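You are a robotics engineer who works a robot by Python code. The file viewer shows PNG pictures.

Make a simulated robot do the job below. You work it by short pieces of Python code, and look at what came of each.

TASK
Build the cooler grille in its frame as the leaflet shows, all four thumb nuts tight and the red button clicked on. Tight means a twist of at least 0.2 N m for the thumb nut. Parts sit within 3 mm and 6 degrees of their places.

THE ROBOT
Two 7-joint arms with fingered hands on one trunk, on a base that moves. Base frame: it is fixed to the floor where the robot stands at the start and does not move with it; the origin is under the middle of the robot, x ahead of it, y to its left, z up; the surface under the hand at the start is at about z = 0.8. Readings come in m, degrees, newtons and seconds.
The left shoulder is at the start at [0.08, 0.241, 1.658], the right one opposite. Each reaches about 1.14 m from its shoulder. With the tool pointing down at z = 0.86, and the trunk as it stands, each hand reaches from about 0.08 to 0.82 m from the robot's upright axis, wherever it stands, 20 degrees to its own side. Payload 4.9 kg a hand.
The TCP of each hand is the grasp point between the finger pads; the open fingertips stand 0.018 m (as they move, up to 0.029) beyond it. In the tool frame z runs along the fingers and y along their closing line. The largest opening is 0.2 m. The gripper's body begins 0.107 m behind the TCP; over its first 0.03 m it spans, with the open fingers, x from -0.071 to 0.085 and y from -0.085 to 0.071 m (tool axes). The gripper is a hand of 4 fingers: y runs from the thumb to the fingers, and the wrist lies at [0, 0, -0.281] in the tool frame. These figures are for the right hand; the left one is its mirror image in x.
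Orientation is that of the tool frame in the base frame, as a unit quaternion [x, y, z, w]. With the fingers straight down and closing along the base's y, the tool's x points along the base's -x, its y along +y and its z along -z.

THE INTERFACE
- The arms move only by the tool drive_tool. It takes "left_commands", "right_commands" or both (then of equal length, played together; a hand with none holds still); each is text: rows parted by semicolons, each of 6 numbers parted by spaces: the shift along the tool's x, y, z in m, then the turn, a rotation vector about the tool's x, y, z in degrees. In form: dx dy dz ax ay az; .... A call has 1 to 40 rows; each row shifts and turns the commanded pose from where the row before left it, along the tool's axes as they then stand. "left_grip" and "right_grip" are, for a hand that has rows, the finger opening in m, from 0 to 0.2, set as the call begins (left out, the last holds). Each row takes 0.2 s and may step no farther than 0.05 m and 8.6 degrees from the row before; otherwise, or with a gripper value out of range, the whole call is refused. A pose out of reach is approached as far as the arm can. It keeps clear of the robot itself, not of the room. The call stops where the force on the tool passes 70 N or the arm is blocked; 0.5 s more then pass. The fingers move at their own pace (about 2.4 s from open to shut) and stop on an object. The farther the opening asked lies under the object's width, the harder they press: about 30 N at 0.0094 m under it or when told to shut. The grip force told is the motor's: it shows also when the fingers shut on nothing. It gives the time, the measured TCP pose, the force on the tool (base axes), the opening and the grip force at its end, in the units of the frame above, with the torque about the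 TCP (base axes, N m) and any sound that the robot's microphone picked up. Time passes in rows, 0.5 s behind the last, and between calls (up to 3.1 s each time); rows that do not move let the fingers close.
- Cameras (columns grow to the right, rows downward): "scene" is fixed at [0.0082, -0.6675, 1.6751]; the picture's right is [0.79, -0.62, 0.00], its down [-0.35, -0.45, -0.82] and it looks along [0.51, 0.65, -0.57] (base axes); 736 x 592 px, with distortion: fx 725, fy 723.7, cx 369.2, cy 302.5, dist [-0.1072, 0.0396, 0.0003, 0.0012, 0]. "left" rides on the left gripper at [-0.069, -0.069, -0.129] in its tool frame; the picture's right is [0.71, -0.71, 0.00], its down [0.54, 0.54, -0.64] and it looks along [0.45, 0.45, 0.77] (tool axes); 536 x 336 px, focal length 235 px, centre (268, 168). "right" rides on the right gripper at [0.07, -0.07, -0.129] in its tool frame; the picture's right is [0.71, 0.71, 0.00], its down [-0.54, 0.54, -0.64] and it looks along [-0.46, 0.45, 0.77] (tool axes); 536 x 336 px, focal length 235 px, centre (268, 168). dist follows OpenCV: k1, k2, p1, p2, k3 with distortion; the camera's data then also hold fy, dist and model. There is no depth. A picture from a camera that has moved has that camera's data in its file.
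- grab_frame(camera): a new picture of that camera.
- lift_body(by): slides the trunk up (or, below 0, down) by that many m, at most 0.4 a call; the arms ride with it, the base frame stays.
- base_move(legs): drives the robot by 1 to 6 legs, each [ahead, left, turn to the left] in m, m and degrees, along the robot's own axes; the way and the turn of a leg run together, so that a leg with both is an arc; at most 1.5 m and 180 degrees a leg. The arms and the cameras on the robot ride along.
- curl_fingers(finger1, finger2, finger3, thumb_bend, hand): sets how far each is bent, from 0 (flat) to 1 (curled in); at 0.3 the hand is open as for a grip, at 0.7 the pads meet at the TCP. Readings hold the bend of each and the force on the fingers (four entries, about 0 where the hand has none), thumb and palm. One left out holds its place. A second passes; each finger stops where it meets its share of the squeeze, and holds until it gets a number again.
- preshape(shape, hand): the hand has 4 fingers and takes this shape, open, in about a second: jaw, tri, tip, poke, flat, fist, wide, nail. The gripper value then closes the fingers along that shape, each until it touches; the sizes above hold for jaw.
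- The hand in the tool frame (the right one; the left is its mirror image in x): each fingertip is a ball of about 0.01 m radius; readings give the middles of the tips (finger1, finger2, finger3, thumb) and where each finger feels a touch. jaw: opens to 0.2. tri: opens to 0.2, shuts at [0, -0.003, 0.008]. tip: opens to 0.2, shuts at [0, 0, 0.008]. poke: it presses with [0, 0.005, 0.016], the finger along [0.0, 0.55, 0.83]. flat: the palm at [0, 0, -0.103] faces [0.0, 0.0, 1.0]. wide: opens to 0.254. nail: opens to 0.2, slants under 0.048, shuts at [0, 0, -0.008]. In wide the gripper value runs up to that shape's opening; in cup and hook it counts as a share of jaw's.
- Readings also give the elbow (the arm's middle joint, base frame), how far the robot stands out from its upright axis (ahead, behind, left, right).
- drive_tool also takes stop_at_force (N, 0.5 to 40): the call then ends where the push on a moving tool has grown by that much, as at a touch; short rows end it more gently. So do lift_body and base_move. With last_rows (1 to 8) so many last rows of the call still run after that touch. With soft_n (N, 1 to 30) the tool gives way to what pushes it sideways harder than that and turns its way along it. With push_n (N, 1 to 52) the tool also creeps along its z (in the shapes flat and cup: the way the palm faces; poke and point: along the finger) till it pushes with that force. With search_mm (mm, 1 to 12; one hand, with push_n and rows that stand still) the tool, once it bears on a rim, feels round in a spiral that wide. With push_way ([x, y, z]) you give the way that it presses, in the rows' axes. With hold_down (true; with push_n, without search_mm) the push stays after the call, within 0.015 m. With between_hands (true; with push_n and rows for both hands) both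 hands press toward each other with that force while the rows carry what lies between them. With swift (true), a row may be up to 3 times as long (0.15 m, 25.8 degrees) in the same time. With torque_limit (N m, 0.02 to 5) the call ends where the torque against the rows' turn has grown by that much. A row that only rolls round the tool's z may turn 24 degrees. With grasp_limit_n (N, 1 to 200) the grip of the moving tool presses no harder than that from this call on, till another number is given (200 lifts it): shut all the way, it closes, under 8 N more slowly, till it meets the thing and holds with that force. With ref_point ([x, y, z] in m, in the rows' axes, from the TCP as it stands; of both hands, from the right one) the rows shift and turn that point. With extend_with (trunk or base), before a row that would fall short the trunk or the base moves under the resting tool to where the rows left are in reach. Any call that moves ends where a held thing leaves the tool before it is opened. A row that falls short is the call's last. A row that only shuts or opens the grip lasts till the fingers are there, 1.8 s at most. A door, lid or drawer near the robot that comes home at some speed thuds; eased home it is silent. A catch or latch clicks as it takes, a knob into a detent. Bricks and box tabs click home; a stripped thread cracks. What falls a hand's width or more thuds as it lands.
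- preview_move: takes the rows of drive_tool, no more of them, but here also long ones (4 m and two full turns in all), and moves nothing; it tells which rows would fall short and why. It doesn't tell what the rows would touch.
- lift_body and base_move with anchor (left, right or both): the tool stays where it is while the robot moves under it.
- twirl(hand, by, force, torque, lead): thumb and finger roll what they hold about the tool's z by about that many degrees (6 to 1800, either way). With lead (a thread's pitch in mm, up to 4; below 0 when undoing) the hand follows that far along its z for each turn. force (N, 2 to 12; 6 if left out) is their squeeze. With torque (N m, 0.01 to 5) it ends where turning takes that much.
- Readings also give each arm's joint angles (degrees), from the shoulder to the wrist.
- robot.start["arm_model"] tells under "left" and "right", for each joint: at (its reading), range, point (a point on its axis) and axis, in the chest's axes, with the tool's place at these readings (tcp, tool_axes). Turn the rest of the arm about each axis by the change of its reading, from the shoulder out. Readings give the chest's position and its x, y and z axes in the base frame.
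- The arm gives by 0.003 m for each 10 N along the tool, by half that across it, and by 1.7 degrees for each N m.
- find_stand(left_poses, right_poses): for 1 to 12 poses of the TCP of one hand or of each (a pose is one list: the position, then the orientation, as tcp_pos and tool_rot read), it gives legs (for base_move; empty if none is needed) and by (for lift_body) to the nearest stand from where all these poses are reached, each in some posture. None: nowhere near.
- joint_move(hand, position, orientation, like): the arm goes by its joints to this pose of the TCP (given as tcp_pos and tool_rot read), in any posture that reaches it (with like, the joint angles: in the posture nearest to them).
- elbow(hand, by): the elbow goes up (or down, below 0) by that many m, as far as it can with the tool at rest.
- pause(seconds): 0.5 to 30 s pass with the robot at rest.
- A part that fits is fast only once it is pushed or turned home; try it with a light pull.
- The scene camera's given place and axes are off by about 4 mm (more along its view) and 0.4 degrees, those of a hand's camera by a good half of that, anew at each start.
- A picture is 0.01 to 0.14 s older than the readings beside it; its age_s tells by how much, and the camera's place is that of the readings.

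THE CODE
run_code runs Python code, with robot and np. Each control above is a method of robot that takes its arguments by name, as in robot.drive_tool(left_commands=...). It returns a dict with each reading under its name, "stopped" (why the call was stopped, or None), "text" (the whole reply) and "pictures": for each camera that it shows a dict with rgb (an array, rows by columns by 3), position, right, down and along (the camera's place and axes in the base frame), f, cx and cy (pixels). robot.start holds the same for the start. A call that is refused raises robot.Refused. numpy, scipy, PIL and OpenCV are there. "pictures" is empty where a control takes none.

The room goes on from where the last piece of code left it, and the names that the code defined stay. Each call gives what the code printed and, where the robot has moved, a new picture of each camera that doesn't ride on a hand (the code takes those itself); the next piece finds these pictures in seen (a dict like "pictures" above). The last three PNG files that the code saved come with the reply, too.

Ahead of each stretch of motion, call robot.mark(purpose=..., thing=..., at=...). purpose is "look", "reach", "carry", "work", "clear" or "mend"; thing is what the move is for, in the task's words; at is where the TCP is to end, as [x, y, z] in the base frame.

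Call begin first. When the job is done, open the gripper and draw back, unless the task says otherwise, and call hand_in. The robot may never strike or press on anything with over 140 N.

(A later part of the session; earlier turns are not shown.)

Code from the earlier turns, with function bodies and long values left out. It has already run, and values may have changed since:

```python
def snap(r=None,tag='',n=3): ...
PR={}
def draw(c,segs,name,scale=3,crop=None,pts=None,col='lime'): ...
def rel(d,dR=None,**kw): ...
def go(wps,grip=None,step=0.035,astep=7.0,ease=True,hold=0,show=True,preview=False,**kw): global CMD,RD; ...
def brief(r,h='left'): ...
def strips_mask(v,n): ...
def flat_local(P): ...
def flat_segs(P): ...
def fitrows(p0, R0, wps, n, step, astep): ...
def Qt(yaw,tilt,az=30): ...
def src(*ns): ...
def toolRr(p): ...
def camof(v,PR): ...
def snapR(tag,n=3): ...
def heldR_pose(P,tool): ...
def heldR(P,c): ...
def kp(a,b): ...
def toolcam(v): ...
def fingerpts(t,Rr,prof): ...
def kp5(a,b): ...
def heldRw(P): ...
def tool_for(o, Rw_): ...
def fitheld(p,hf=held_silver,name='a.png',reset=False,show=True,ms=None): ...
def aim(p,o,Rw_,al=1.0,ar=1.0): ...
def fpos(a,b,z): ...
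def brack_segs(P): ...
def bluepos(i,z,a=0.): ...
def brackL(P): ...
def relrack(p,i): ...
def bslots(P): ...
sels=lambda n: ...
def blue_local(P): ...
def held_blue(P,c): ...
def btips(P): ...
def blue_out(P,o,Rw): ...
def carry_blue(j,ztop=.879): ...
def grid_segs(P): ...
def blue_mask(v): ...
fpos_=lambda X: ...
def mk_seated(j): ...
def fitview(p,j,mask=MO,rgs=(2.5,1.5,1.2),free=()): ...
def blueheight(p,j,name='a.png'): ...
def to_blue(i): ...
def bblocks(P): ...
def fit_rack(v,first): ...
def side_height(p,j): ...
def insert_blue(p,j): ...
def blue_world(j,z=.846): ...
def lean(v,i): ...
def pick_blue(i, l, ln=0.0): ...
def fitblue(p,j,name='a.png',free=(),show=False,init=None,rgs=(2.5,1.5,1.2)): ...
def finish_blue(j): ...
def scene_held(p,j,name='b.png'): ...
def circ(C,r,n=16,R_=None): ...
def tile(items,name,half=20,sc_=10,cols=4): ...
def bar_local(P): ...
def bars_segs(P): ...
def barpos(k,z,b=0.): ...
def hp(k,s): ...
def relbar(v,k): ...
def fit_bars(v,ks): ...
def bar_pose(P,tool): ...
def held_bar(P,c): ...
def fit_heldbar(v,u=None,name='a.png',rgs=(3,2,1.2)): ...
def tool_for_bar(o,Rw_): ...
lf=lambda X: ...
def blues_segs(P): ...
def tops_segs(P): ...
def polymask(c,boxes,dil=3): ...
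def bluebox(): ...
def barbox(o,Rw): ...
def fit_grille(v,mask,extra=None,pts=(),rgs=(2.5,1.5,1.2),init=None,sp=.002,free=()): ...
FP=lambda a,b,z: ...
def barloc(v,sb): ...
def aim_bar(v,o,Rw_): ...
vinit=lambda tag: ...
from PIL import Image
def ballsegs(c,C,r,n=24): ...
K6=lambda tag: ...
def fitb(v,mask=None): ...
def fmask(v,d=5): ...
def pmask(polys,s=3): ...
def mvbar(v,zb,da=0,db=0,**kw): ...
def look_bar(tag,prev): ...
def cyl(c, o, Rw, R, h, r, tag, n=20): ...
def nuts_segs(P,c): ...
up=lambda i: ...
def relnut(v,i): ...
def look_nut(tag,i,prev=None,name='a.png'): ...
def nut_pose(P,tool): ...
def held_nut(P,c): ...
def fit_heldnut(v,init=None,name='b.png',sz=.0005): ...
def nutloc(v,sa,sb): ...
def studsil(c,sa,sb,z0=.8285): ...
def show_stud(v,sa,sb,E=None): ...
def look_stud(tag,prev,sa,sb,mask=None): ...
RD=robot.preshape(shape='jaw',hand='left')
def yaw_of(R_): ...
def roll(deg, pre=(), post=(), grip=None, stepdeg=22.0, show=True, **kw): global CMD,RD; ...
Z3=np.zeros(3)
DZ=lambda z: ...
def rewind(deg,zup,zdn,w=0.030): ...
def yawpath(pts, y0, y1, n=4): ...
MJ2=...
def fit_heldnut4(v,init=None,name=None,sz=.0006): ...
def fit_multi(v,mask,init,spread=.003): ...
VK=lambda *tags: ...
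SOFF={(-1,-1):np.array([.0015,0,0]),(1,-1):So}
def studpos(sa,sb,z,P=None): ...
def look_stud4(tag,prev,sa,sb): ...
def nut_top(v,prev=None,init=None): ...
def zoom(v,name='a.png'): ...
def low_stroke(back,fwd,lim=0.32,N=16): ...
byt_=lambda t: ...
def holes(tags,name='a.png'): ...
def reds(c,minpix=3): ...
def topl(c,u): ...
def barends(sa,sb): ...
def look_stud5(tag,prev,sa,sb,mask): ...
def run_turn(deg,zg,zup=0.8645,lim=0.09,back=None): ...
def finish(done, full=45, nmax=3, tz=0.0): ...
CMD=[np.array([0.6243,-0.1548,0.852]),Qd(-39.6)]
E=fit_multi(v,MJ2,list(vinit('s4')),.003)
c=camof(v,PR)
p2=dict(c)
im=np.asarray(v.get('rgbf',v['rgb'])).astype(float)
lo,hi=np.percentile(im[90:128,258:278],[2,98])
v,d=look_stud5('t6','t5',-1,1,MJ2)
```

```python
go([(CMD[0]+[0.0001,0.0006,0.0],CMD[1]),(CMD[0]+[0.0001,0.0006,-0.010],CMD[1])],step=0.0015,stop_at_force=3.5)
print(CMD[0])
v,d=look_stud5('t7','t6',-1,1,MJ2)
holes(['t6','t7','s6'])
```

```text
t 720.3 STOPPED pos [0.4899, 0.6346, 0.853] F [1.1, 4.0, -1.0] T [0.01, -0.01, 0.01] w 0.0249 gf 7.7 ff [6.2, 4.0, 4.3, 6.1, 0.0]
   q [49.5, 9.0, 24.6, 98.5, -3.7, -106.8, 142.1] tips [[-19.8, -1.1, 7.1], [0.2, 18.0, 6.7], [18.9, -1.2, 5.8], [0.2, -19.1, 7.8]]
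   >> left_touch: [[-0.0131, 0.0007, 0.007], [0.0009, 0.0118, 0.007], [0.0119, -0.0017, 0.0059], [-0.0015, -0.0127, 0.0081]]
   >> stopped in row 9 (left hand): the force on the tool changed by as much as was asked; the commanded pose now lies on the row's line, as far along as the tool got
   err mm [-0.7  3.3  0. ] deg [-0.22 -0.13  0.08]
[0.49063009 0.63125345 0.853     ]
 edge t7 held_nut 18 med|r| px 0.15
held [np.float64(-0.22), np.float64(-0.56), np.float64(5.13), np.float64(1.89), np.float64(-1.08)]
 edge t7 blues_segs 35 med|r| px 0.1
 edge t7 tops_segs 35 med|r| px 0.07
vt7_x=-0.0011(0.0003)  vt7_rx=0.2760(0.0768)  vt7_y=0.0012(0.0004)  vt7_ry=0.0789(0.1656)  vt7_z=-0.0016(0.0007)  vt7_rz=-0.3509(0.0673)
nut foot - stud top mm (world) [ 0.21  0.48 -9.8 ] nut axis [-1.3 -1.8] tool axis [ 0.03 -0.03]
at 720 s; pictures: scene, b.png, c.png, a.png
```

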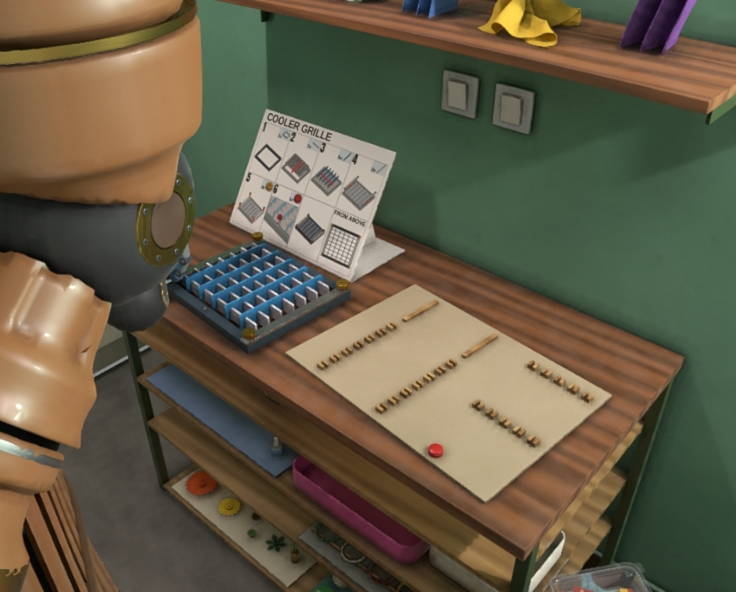

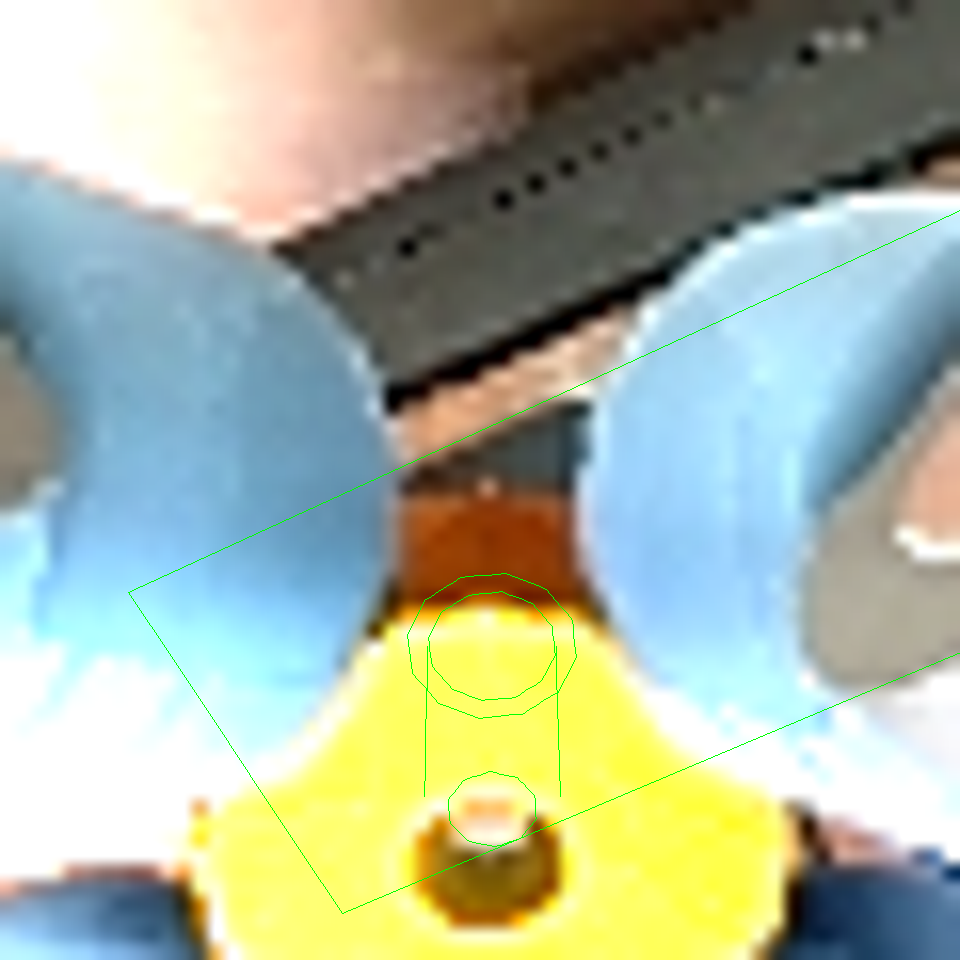

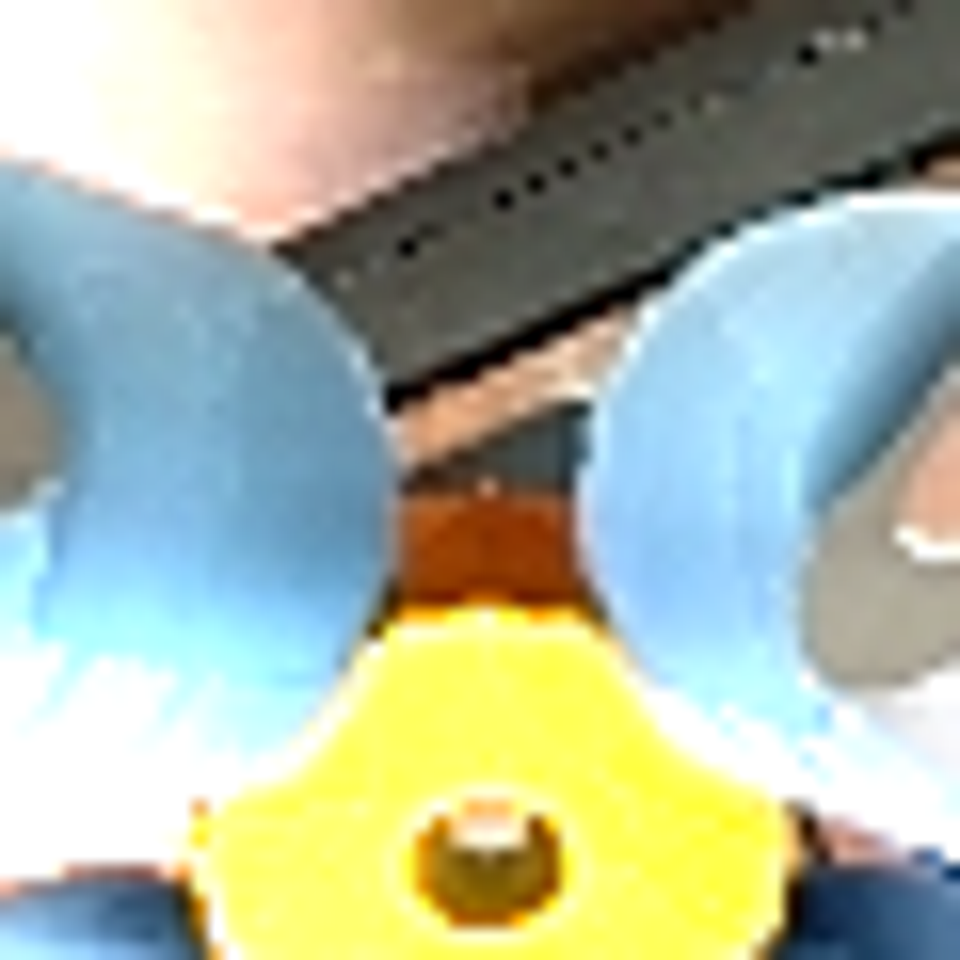

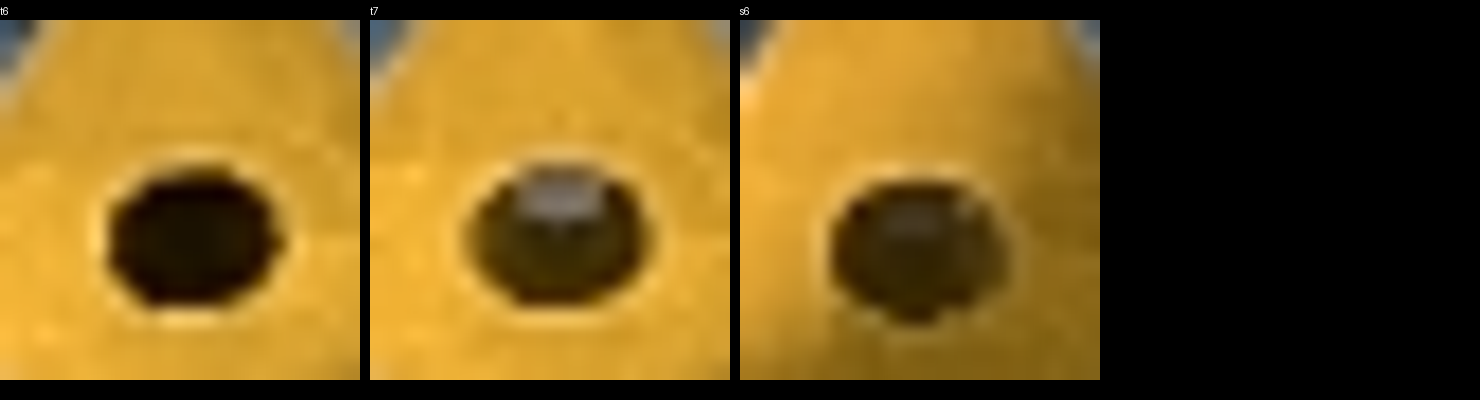

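```python
robot.mark(purpose='work',thing='thumb nut',at=[0.4906,0.633,0.856])
roll(-20,pre=[np.array([0.0002,0.0015,0]),Z3,DZ(.0035)],grip=0.031,stepdeg=12)
rel([0,0,0],grip=0.014,hold=3,grasp_limit_n=4)
v=snap(RD,'t8');fit_heldnut4(v,[0,0,.0085,0,0],name='a.png',sz=.001)
```

```text
t 721.8  pos [0.4896, 0.6317, 0.8569] F [0.3, -0.7, -0.1] T [-0.02, 0.03, 0.03] w 0.031 gf 0.0 ff [0.0, 0.0, 0.0, 0.0, 0.1]
   q [47.6, 9.4, 26.9, 98.8, -4.2, -107.3, 161.5] tips [[-23.8, 0.7, 7.2], [0.5, 24.0, 7.9], [24.3, 0.1, 7.3], [-0.9, -24.3, 7.4]]
   yaw 133.9 allow [340.0, -10.0]
t 723.1  pos [0.4902, 0.6316, 0.8565] F [0.2, -0.6, -0.5] T [-0.01, -0.02, 0.02] w 0.0251 gf 4.2 ff [2.8, 2.9, 2.7, 3.1, 0.0]
   q [47.6, 9.4, 26.9, 98.8, -4.3, -107.4, 161.4] tips [[-19.8, -0.1, 8.2], [-0.3, 20.0, 8.3], [21.1, 0.2, 7.5], [-0.1, -21.6, 6.8]]
   >> left_touch: [[-0.0132, -0.0023, 0.0093], [0.0001, 0.0122, 0.0087], [0.0127, -0.0003, 0.0092], [0.0007, -0.0135, 0.0094]]
   err mm [-0.6 -1.2  0. ] deg [-0.36  0.03 -0.16]
 edge t8 held_nut 24 med|r| px 0.08
held [np.float64(0.38), np.float64(-0.48), np.float64(9.34), np.float64(0.32), np.float64(-0.53)]
at 723 s; pictures: scene, a.png
```

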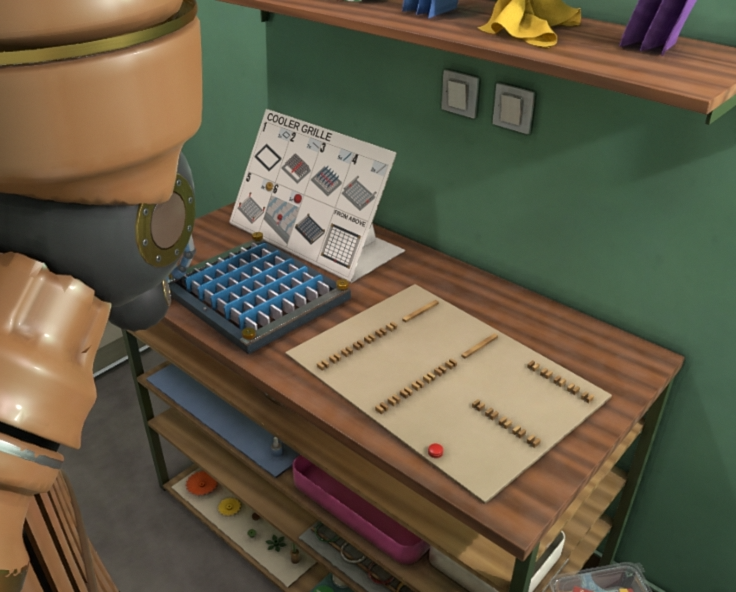

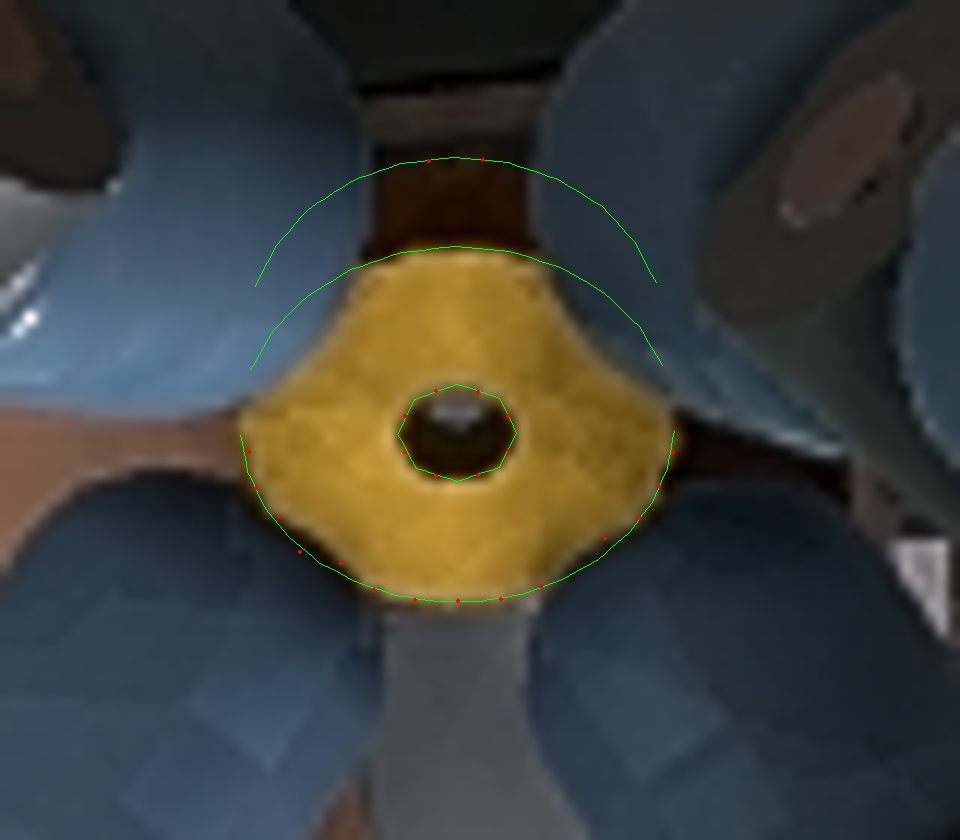

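```python
roll(335,pre=[DZ(.0005)],torque_limit=.1,stepdeg=23)
v=snap(RD,'t9');fit_heldnut4(v,[0,0,.0105,0,0],name='b.png',sz=.001)
holes(['t7','t8','t9','s7','s8','s9','s10'])
```

```text
t 727.1  pos [0.4892, 0.6333, 0.8562] F [1.0, -2.7, -0.3] T [0.01, -0.02, 0.03] w 0.0247 gf 4.1 ff [2.5, 2.7, 3.6, 2.1, 0.0]
   q [72.6, 8.6, -1.6, 98.7, 0.1, -107.4, -169.5] tips [[-20.7, 0.4, 7.2], [1.3, 20.8, 7.2], [21.1, 0.2, 7.5], [0.3, -21.6, 7.4]]
   >> left_touch: [[-0.0124, -0.0002, 0.0099], [0.0, 0.0128, 0.01], [0.0134, 0.0, 0.0086], [0.0003, -0.0131, 0.009]]
   yaw 158.6 allow [0.0, -350.0]
 edge t9 held_nut 22 med|r| px 0.18
held [np.float64(1.18), np.float64(0.38), np.float64(10.05), np.float64(0.87), np.float64(1.01)]
at 727 s; pictures: scene, b.png, a.png
```

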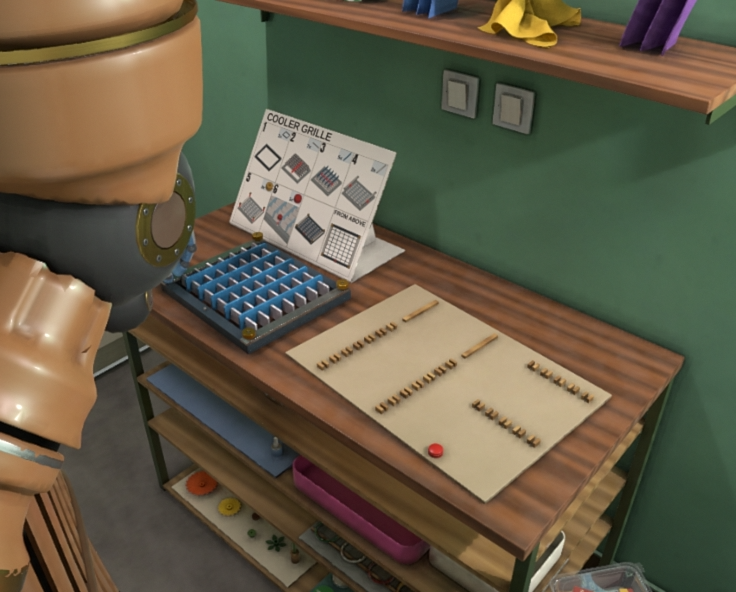

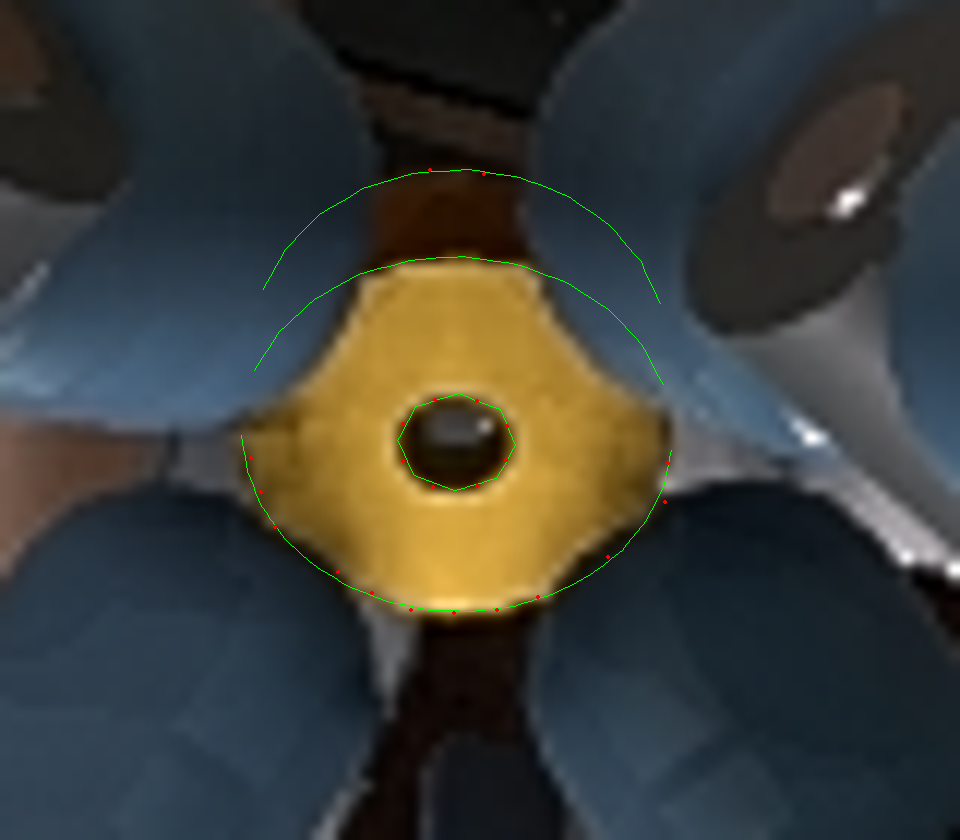

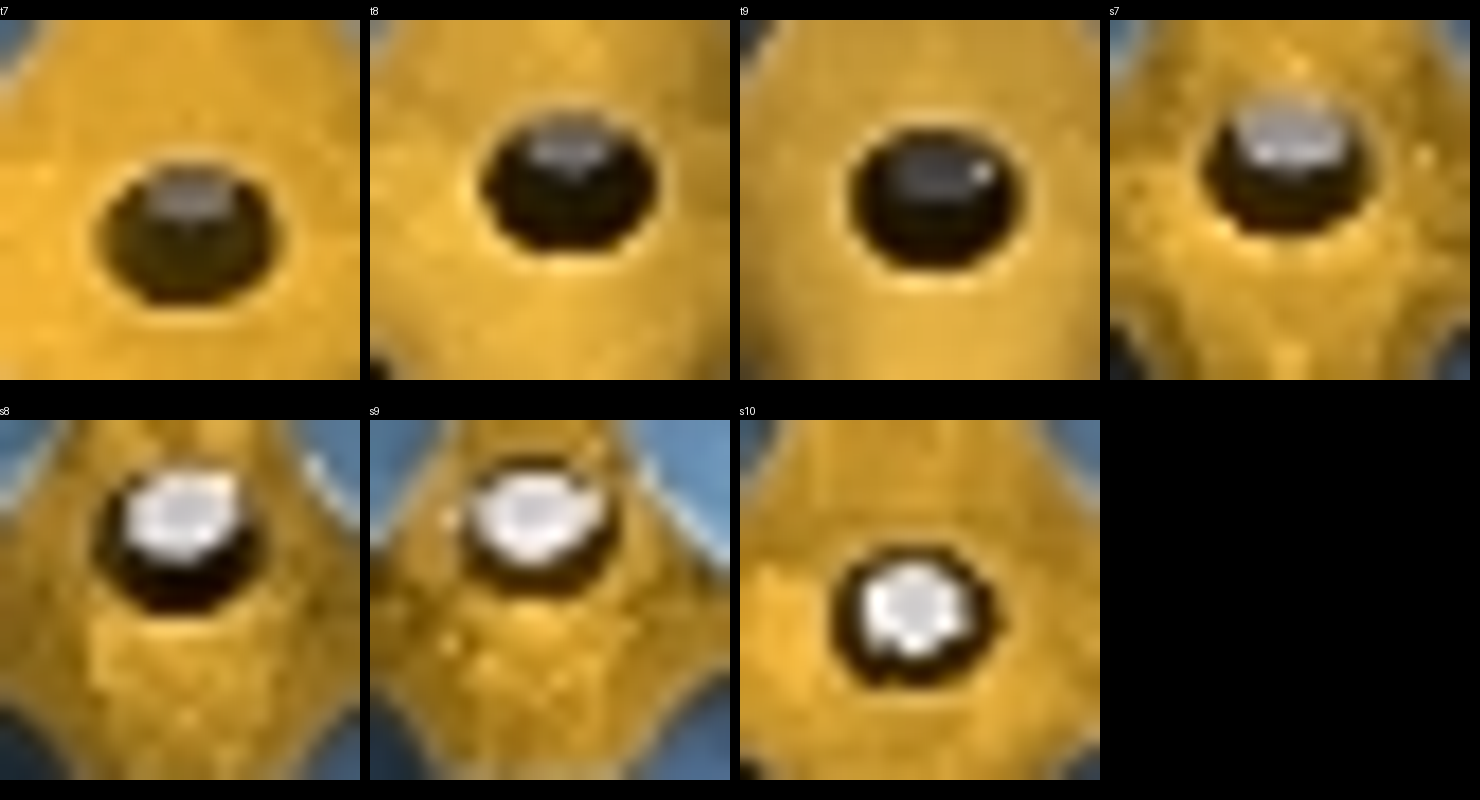

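```python
def run_turn2(deg,zg,back=None,shift=(0,0),zup=0.8635,lim=0.09,lift=.0008):
    dz=zup-CMD[0][2]
    roll(-(back or deg),pre=[np.array([shift[0],shift[1],dz/2]),DZ(dz/2)],post=[DZ((zg-zup)*.6),DZ((zg-zup)*.4)],grip=0.031,grasp_limit_n=200)
    rel([0,0,0],grip=0.014,hold=3,grasp_limit_n=4)
    roll(deg,pre=[DZ(lift)],torque_limit=lim,stepdeg=23)
run_turn2(335,0.8555,shift=(0.0002,-0.0006))
v=snap(RD,'t10');fit_heldnut4(v,[0,0,.0105,0,0],name='b.png',sz=.001)
holes(['t8','t9','t10','s8'])
```

```text
t 731.5  pos [0.4908, 0.6331, 0.8533] F [-0.5, 0.7, 0.2] T [0.01, -0.01, -0.01] w 0.0299 gf 0.0 ff [0.0, 0.0, 0.0, 0.0, 0.1]
   q [45.3, 9.3, 29.2, 98.8, -4.7, -106.7, 161.4] tips [[-24.4, -0.3, 7.4], [-0.3, 24.1, 7.9], [24.6, 1.0, 8.2], [-0.2, -24.6, 7.6]]
   yaw 133.9 allow [340.0, -10.0]
t 732.9  pos [0.4909, 0.6332, 0.8528] F [-0.3, 0.7, -0.2] T [0.02, -0.02, 0.01] w 0.0231 gf 3.1 ff [2.1, 1.7, 1.8, 2.6, 0.0]
   q [45.3, 9.3, 29.2, 98.8, -4.7, -106.6, 161.3] tips [[-21.1, -1.1, 8.7], [0.4, 20.1, 6.6], [19.4, -0.1, 8.4], [0.5, -20.0, 7.8]]
   >> left_touch: [[-0.0127, -0.0004, 0.0089], [0.0, 0.0123, 0.0073], [0.0117, -0.0001, 0.008], [-0.0001, -0.0124, 0.0078]]
   err mm [-0.1  1.  -2.7] deg [ 0.15  0.06 -0.16]
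t 737.1  pos [0.4919, 0.6337, 0.856] F [0.6, 0.8, 0.9] T [0.04, 0.02, 0.02] w 0.021 gf 3.2 ff [2.2, 2.0, 2.2, 2.5, 0.0]
   q [69.5, 8.3, 1.7, 98.8, -0.4, -107.0, -169.1] tips [[-19.9, -0.6, 7.8], [-0.5, 20.6, 8.2], [19.4, -0.1, 8.4], [0.5, -20.0, 7.8]]
   >> left_touch: [[-0.012, -0.0006, 0.0106], [0.0001, 0.0117, 0.0105], [0.0117, 0.0001, 0.0103], [-0.0003, -0.0117, 0.0103]]
   yaw 159.3 allow [0.0, -350.0]
 edge t10 held_nut 20 med|r| px 0.14
held [np.float64(0.18), np.float64(0.18), np.float64(9.71), np.float64(-0.6), np.float64(1.01)]
at 737 s; pictures: scene, b.png, a.png
```

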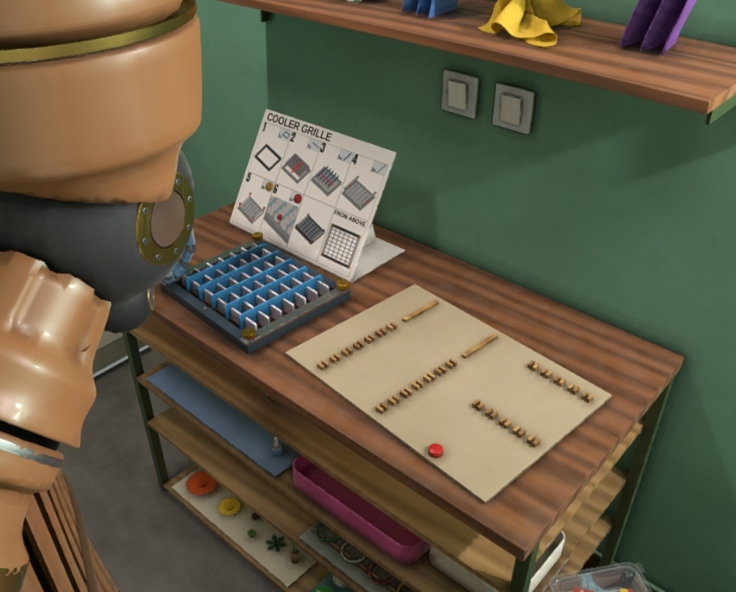

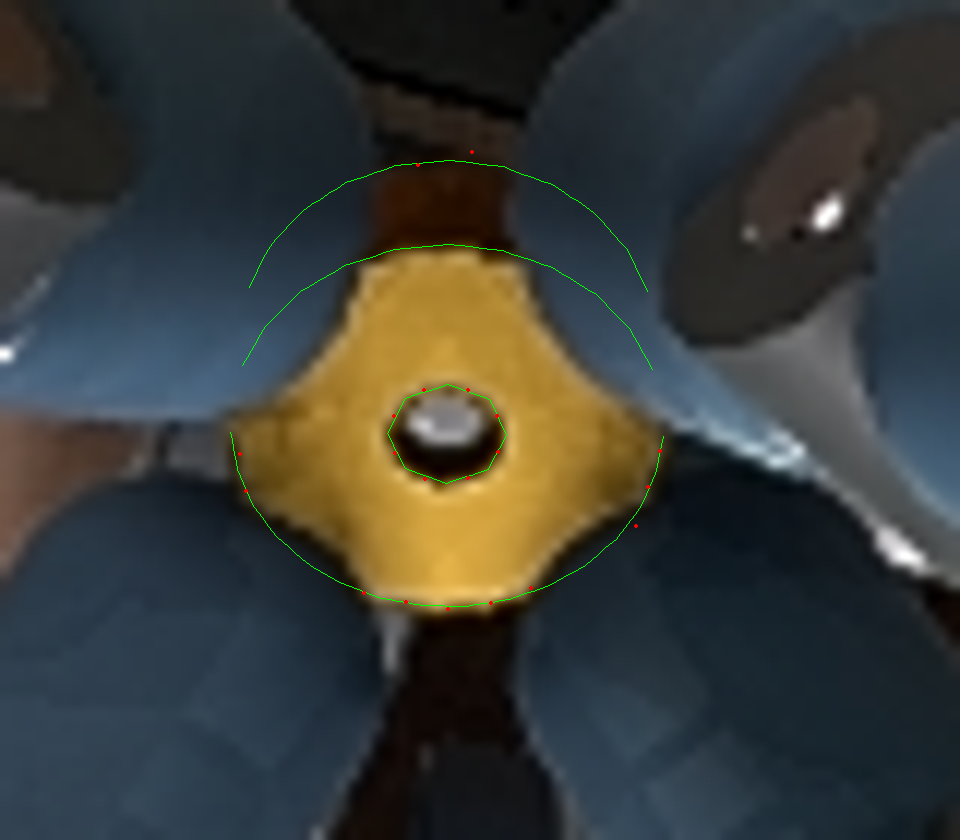

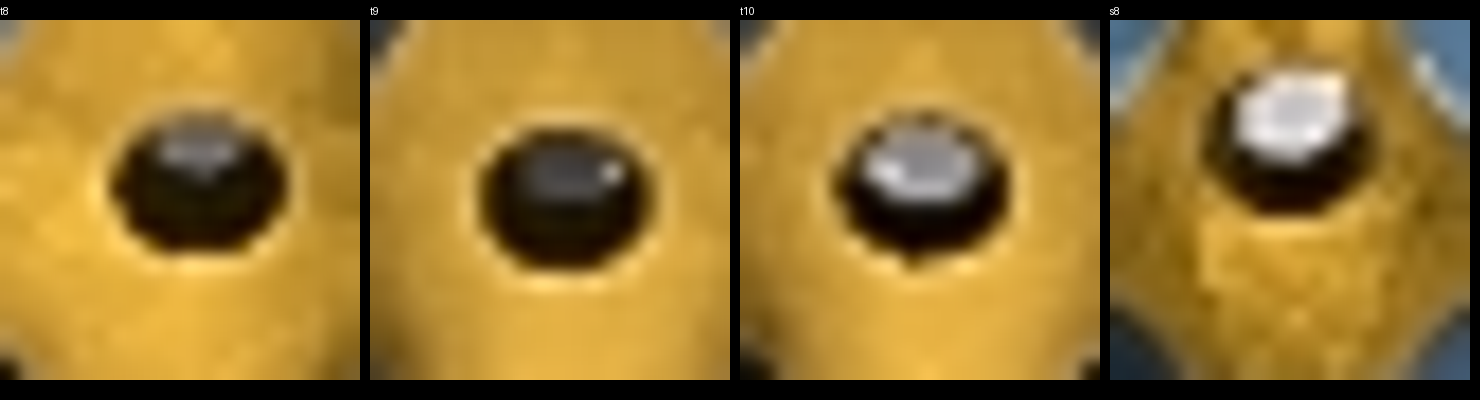

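```python
run_turn2(335,0.8555,shift=(0.0,0.0002),lift=.0004)
v=snap(RD,'t11');fit_heldnut4(v,[0,0,.0105,0,0],name='b.png',sz=.001)
holes(['t10','t11','s9','s10'])
```

```text
t 741.7  pos [0.4906, 0.6335, 0.856] F [0.0, 0.0, 0.2] T [-0.03, -0.02, -0.02] w 0.0314 gf 0.1 ff [0.0, 0.0, 0.0, 0.0, 0.0]
   q [45.5, 9.4, 29.1, 98.8, -4.8, -106.9, 161.5] tips [[-24.2, 0.2, 8.4], [0.1, 24.3, 8.1], [25.4, 0.4, 8.1], [-0.7, -24.7, 7.7]]
   yaw 134.4 allow [340.0, -10.0]
t 743.0  pos [0.4911, 0.6334, 0.8561] F [-0.3, -0.7, -0.4] T [0.01, 0.04, -0.03] w 0.0234 gf 4.1 ff [4.0, 3.8, 3.9, 2.2, 0.1]
   q [45.5, 9.4, 29.1, 98.8, -4.8, -106.9, 161.5] tips [[-19.8, -0.2, 7.9], [-0.3, 20.3, 8.3], [21.0, 0.3, 7.5], [-0.6, -20.9, 8.1]]
   >> left_touch: [[-0.0119, 0.0008, 0.0085], [0.0018, 0.0134, 0.0092], [0.0129, -0.0023, 0.0088], [-0.0011, -0.0136, 0.009]]
   err mm [0.1 1.  0.6] deg [ 0.11 -0.04  0.2 ]
t 747.0  pos [0.4907, 0.6319, 0.856] F [0.7, -1.8, 1.8] T [-0.04, -0.01, 0.03] w 0.0234 gf 4.2 ff [2.6, 2.7, 2.7, 1.7, 0.1]
   q [70.5, 8.4, 0.8, 98.9, 0.1, -107.3, -169.4] tips [[-19.5, -0.9, 7.2], [-0.3, 18.3, 7.1], [20.6, -1.9, 7.0], [-0.6, -20.9, 8.1]]
   >> left_touch: [[-0.0124, -0.0008, 0.0106], [0.0005, 0.0105, 0.0112], [0.0111, -0.0008, 0.0109], [0.0002, -0.0134, 0.0112]]
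   yaw 158.9 allow [0.0, -350.0]
 edge t11 held_nut 16 med|r| px 0.07
held [np.float64(0.36), np.float64(-0.94), np.float64(10.83), np.float64(0.59), np.float64(-0.19)]
at 747 s; pictures: scene, b.png, a.png
```

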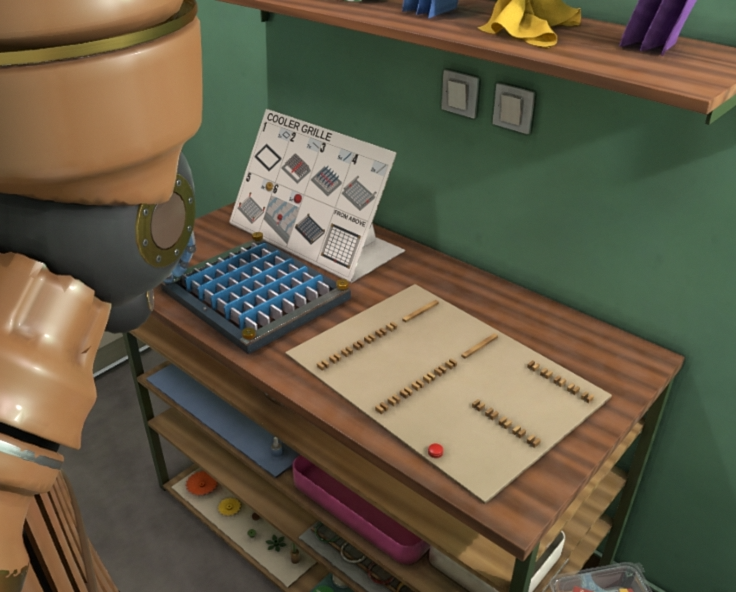

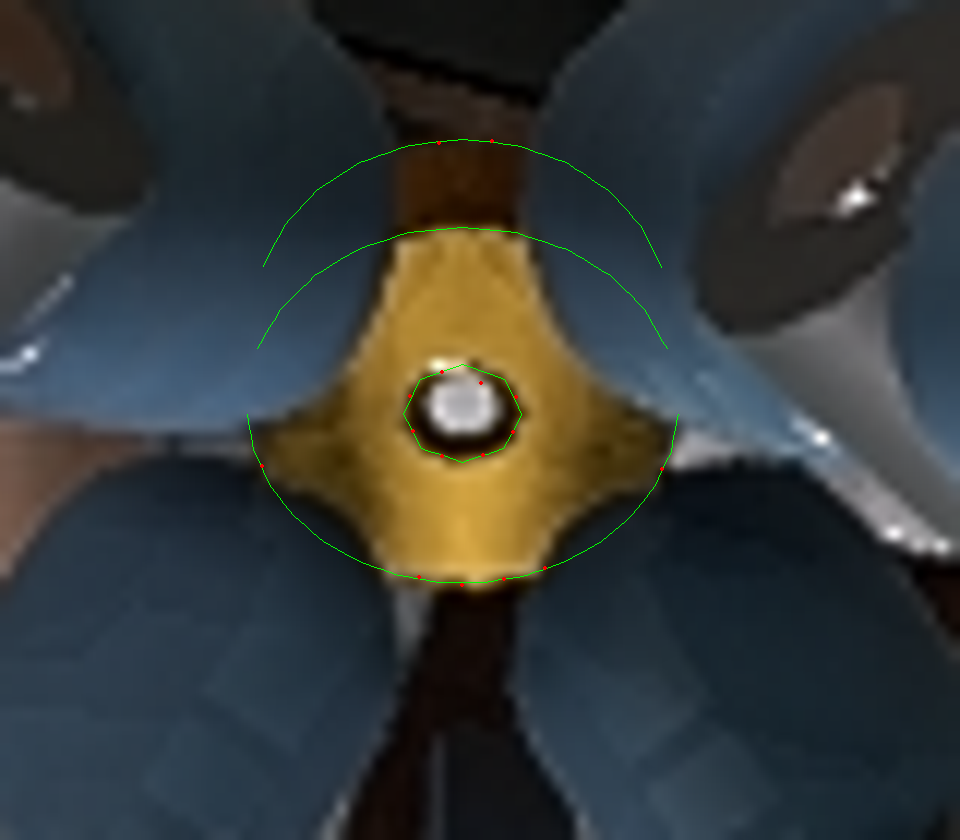

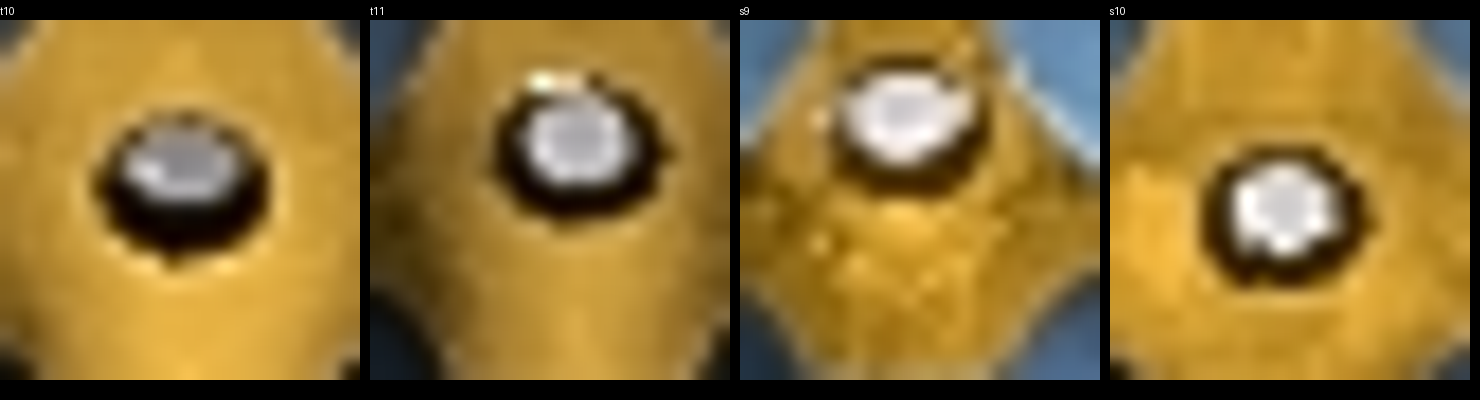

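```python
yc=yaw_of(CMD[1]);print(yc)
run_turn2(120,0.8552,back=(-144)-(yc-360)+120,shift=(0.0,0.0),lift=.0004)
v=snap(RD,'t12');fit_heldnut4(v,[0,0,.0105,0,0],name='b.png',sz=.001)
holes(['t11','t12','s9','s10'])
```

```text
158.99999999999997
t 750.2  pos [0.4904, 0.6316, 0.8554] F [-0.9, 0.5, 0.1] T [0.02, 0.01, -0.03] w 0.0311 gf 0.0 ff [0.5, 0.0, 0.0, 0.0, 0.0]
   q [58.5, 8.6, 14.0, 98.8, -2.4, -107.2, 6.2] tips [[-25.2, 0.4, 7.8], [0.0, 25.2, 7.9], [24.9, 0.4, 8.0], [-0.5, -25.8, 7.4]]
   >> left_touch: [[-0.0311, -0.001, 0.0152], -, -, -]
   yaw -23.5 allow [180.0, -170.0]
t 751.5  pos [0.4906, 0.6316, 0.8558] F [0.0, -1.5, 1.3] T [-0.04, 0.02, 0.01] w 0.0184 gf 3.1 ff [3.1, 2.9, 1.6, 3.5, 0.1]
   q [58.5, 8.7, 14.1, 98.8, -2.4, -107.2, 6.1] tips [[-19.9, -0.5, 9.4], [1.3, 21.4, 7.7], [20.2, 0.6, 8.4], [-0.2, -18.5, 8.4]]
   >> left_touch: [[-0.0122, -0.0001, 0.0099], [0.0002, 0.0133, 0.0099], [0.0118, 0.0007, 0.0115], [-0.0005, -0.0109, 0.011]]
   err mm [-0.4 -0.8  0.6] deg [0.05 0.22 0.35]
t 753.5  pos [0.4887, 0.6334, 0.856] F [-0.6, 2.1, 1.7] T [0.07, 0.03, 0.03] w 0.0192 gf 4.2 ff [3.7, 3.6, 2.9, 4.8, 0.1]
   q [65.7, 8.3, 6.1, 98.9, -0.9, -107.0, -112.9] tips [[-19.3, -0.6, 8.7], [1.8, 19.6, 8.0], [20.2, -0.7, 7.5], [0.5, -18.8, 8.2]]
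   >> left_touch: [[-0.01, -0.0007, 0.0109], [0.0013, 0.0132, 0.0106], [0.012, -0.0004, 0.0111], [-0.0007, -0.0112, 0.0108]]
   yaw -143.7 allow [60.0, -290.0]
 edge t12 held_nut 16 med|r| px 0.2
held [np.float64(0.72), np.float64(0.76), np.float64(10.46), np.float64(0.58), np.float64(-1.89)]
at 754 s; pictures: scene, b.png, a.png
```

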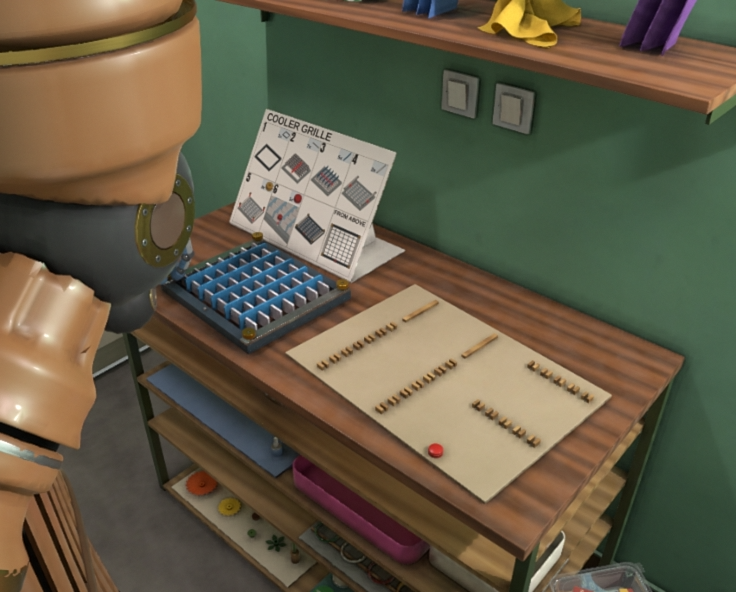

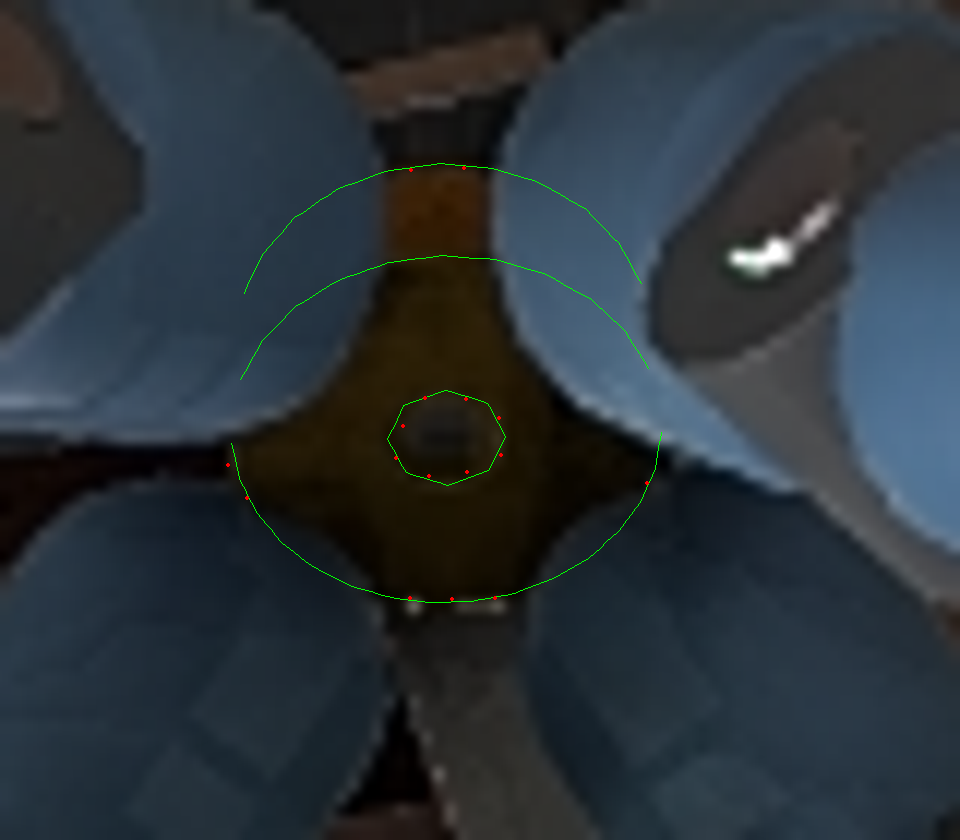

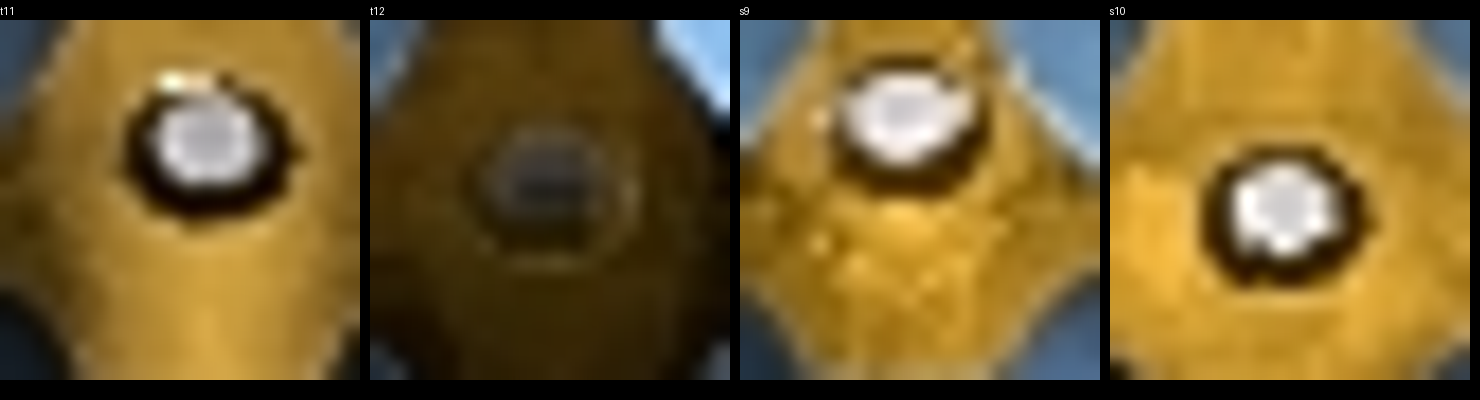

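```python
roll(0,pre=[Z3,np.array([0,0.0004,-.0014]),DZ(-.0014)],grip=0.028,grasp_limit_n=200)
rel([0,0,0],grip=0.010,hold=3,grasp_limit_n=16)
roll(41,stepdeg=3,torque_limit=.32)
r2=robot.pause(seconds=0.5);brief(r2)
```

```text
t 755.3  pos [0.4901, 0.6339, 0.8512] F [0.4, 0.3, 0.6] T [0.01, -0.03, 0.02] w 0.0257 gf 0.0 ff [0.1, 0.1, 0.0, 0.1, 0.1]
   q [65.7, 8.4, 6.2, 98.4, -0.9, -106.6, -112.7] tips [[-22.4, 0.0, 9.3], [0.1, 23.9, 9.1], [24.2, 0.2, 7.4], [-0.6, -22.5, 8.8]]
   yaw -143.5 allow [60.0, -290.0]
t 757.2  pos [0.4899, 0.6341, 0.8507] F [2.2, -0.3, 0.4] T [0.0, -0.05, 0.03] w 0.018 gf 15.9 ff [13.7, 15.0, 14.9, 14.3, 0.0]
   q [65.7, 8.3, 6.2, 98.5, -0.9, -106.6, -112.7] tips [[-18.0, -0.3, 7.9], [1.2, 20.3, 7.7], [19.7, 0.5, 8.2], [-0.6, -18.0, 7.9]]
   >> left_touch: [[-0.0119, 0.0004, 0.0082], [-0.0002, 0.0132, 0.0084], [0.0131, 0.0002, 0.0084], [0.0005, -0.0117, 0.0073]]
   err mm [-1.1  1.3 -2.1] deg [ 0.04 -0.11  0.47]
t 760.4  pos [0.4904, 0.6343, 0.8508] F [1.6, 2.7, -1.6] T [0.02, 0.0, 0.16] w 0.018 gf 16.2 ff [13.4, 14.9, 15.8, 17.3, 0.0]
   q [68.0, 8.4, 3.6, 98.3, -0.5, -106.9, -153.3] tips [[-18.0, -0.3, 7.9], [1.0, 19.0, 7.4], [18.6, -0.3, 7.6], [-0.6, -18.0, 7.9]]
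   >> left_touch: [[-0.0118, -0.0017, 0.007], [0.0003, 0.0126, 0.0081], [0.0126, -0.0001, 0.0079], [0.0016, -0.011, 0.0077]]
   yaw 175.5 allow [20.0, -330.0]
t 760.9  pos [0.4904, 0.6343, 0.8508] F [1.5, 3.7, -1.7] T [0.04, 0.0, 0.18] w 0.018 gf 16.7 ff [13.4, 14.7, 15.7, 17.4, 0.0]
   q [68.0, 8.4, 3.6, 98.4, -0.5, -106.9, -153.2] tips [[-18.0, -0.3, 7.9], [1.0, 19.0, 7.4], [18.6, -0.3, 7.6], [-0.6, -18.0, 7.9]]
   >> left_touch: [[-0.0115, -0.0011, 0.0081], [-0.0003, 0.0131, 0.0072], [0.0132, 0.0003, 0.0088], [0.0016, -0.011, 0.0076]]
at 761 s; pictures: scene
```

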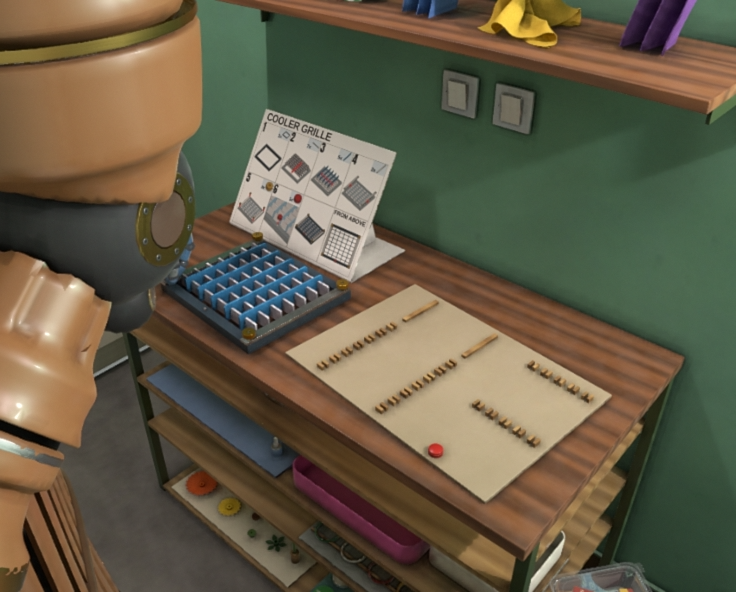

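```python
roll(-41,pre=[Z3,np.array([0.0002,0.0006,.002])],post=[DZ(-.002)],grip=0.028,stepdeg=14,grasp_limit_n=200)
rel([0,0,0],grip=0.010,hold=3,grasp_limit_n=16)
t0=RD['left_torque'][2]
roll(41,stepdeg=3,torque_limit=round(0.34-t0,2))
r2=robot.pause(seconds=0.5);brief(r2)
```

```text
t 764.8  pos [0.4911, 0.6337, 0.8536] F [0.6, -1.1, 0.2] T [-0.02, 0.0, -0.03] w 0.029 gf 0.0 ff [0.0, 0.1, 0.0, 0.0, 0.0]
   q [64.5, 8.5, 7.5, 98.4, -1.2, -107.0, -113.1] tips [[-22.6, 0.2, 7.8], [0.5, 24.5, 7.9], [24.2, -0.1, 7.7], [-0.3, -23.2, 8.3]]
   yaw -143.8 allow [60.0, -290.0]
t 766.0  pos [0.4907, 0.6335, 0.8532] F [0.5, 0.3, 0.4] T [0.02, -0.02, 0.09] w 0.0224 gf 16.1 ff [13.0, 14.1, 14.7, 13.5, 0.0]
   q [64.5, 8.5, 7.5, 98.3, -1.2, -106.9, -113.0] tips [[-18.6, -0.2, 6.6], [0.7, 20.2, 6.3], [18.4, -1.4, 8.0], [-0.2, -17.9, 6.6]]
   >> left_touch: [[-0.0124, -0.0015, 0.0078], [-0.0011, 0.0132, 0.0074], [0.0125, 0.0011, 0.0084], [0.0005, -0.0119, 0.007]]
   err mm [-0.5  0.1  0.4] deg [-0.18  0.18  0.36]
t 769.6 STOPPED pos [0.4915, 0.633, 0.8527] F [-0.1, -2.2, -0.3] T [0.0, 0.01, 0.33] w 0.0223 gf 16.0 ff [15.3, 16.0, 16.5, 13.7, 0.0]
   q [66.0, 8.7, 5.9, 98.0, -0.9, -106.9, -137.7] tips [[-18.6, -0.2, 6.6], [0.7, 20.2, 6.3], [17.9, 0.1, 7.1], [-0.2, -17.9, 6.6]]
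   >> left_touch: [[-0.0113, -0.0016, 0.0082], [-0.0012, 0.0145, 0.0083], [0.0136, 0.0005, 0.0074], [0.0019, -0.0121, 0.0068]]
   >> stopped in row 10 (left hand): the torque grew by the amount asked; the commanded pose is now the measured one
   yaw -168.5 allow [30.0, -360.0]
t 770.1  pos [0.4914, 0.633, 0.8528] F [1.3, -1.7, -0.5] T [-0.01, 0.01, 0.37] w 0.0223 gf 16.4 ff [15.0, 15.8, 16.5, 13.6, 0.0]
   q [66.0, 8.6, 5.9, 98.1, -0.9, -106.9, -137.7] tips [[-18.6, -0.2, 6.6], [0.7, 20.2, 6.3], [17.9, 0.1, 7.1], [-0.2, -17.9, 6.6]]
   >> left_touch: [[-0.0124, -0.0012, 0.0083], [-0.0013, 0.0142, 0.0084], [0.013, 0.0005, 0.0081], [0.0015, -0.012, 0.0077]]
at 770 s; pictures: scene
```

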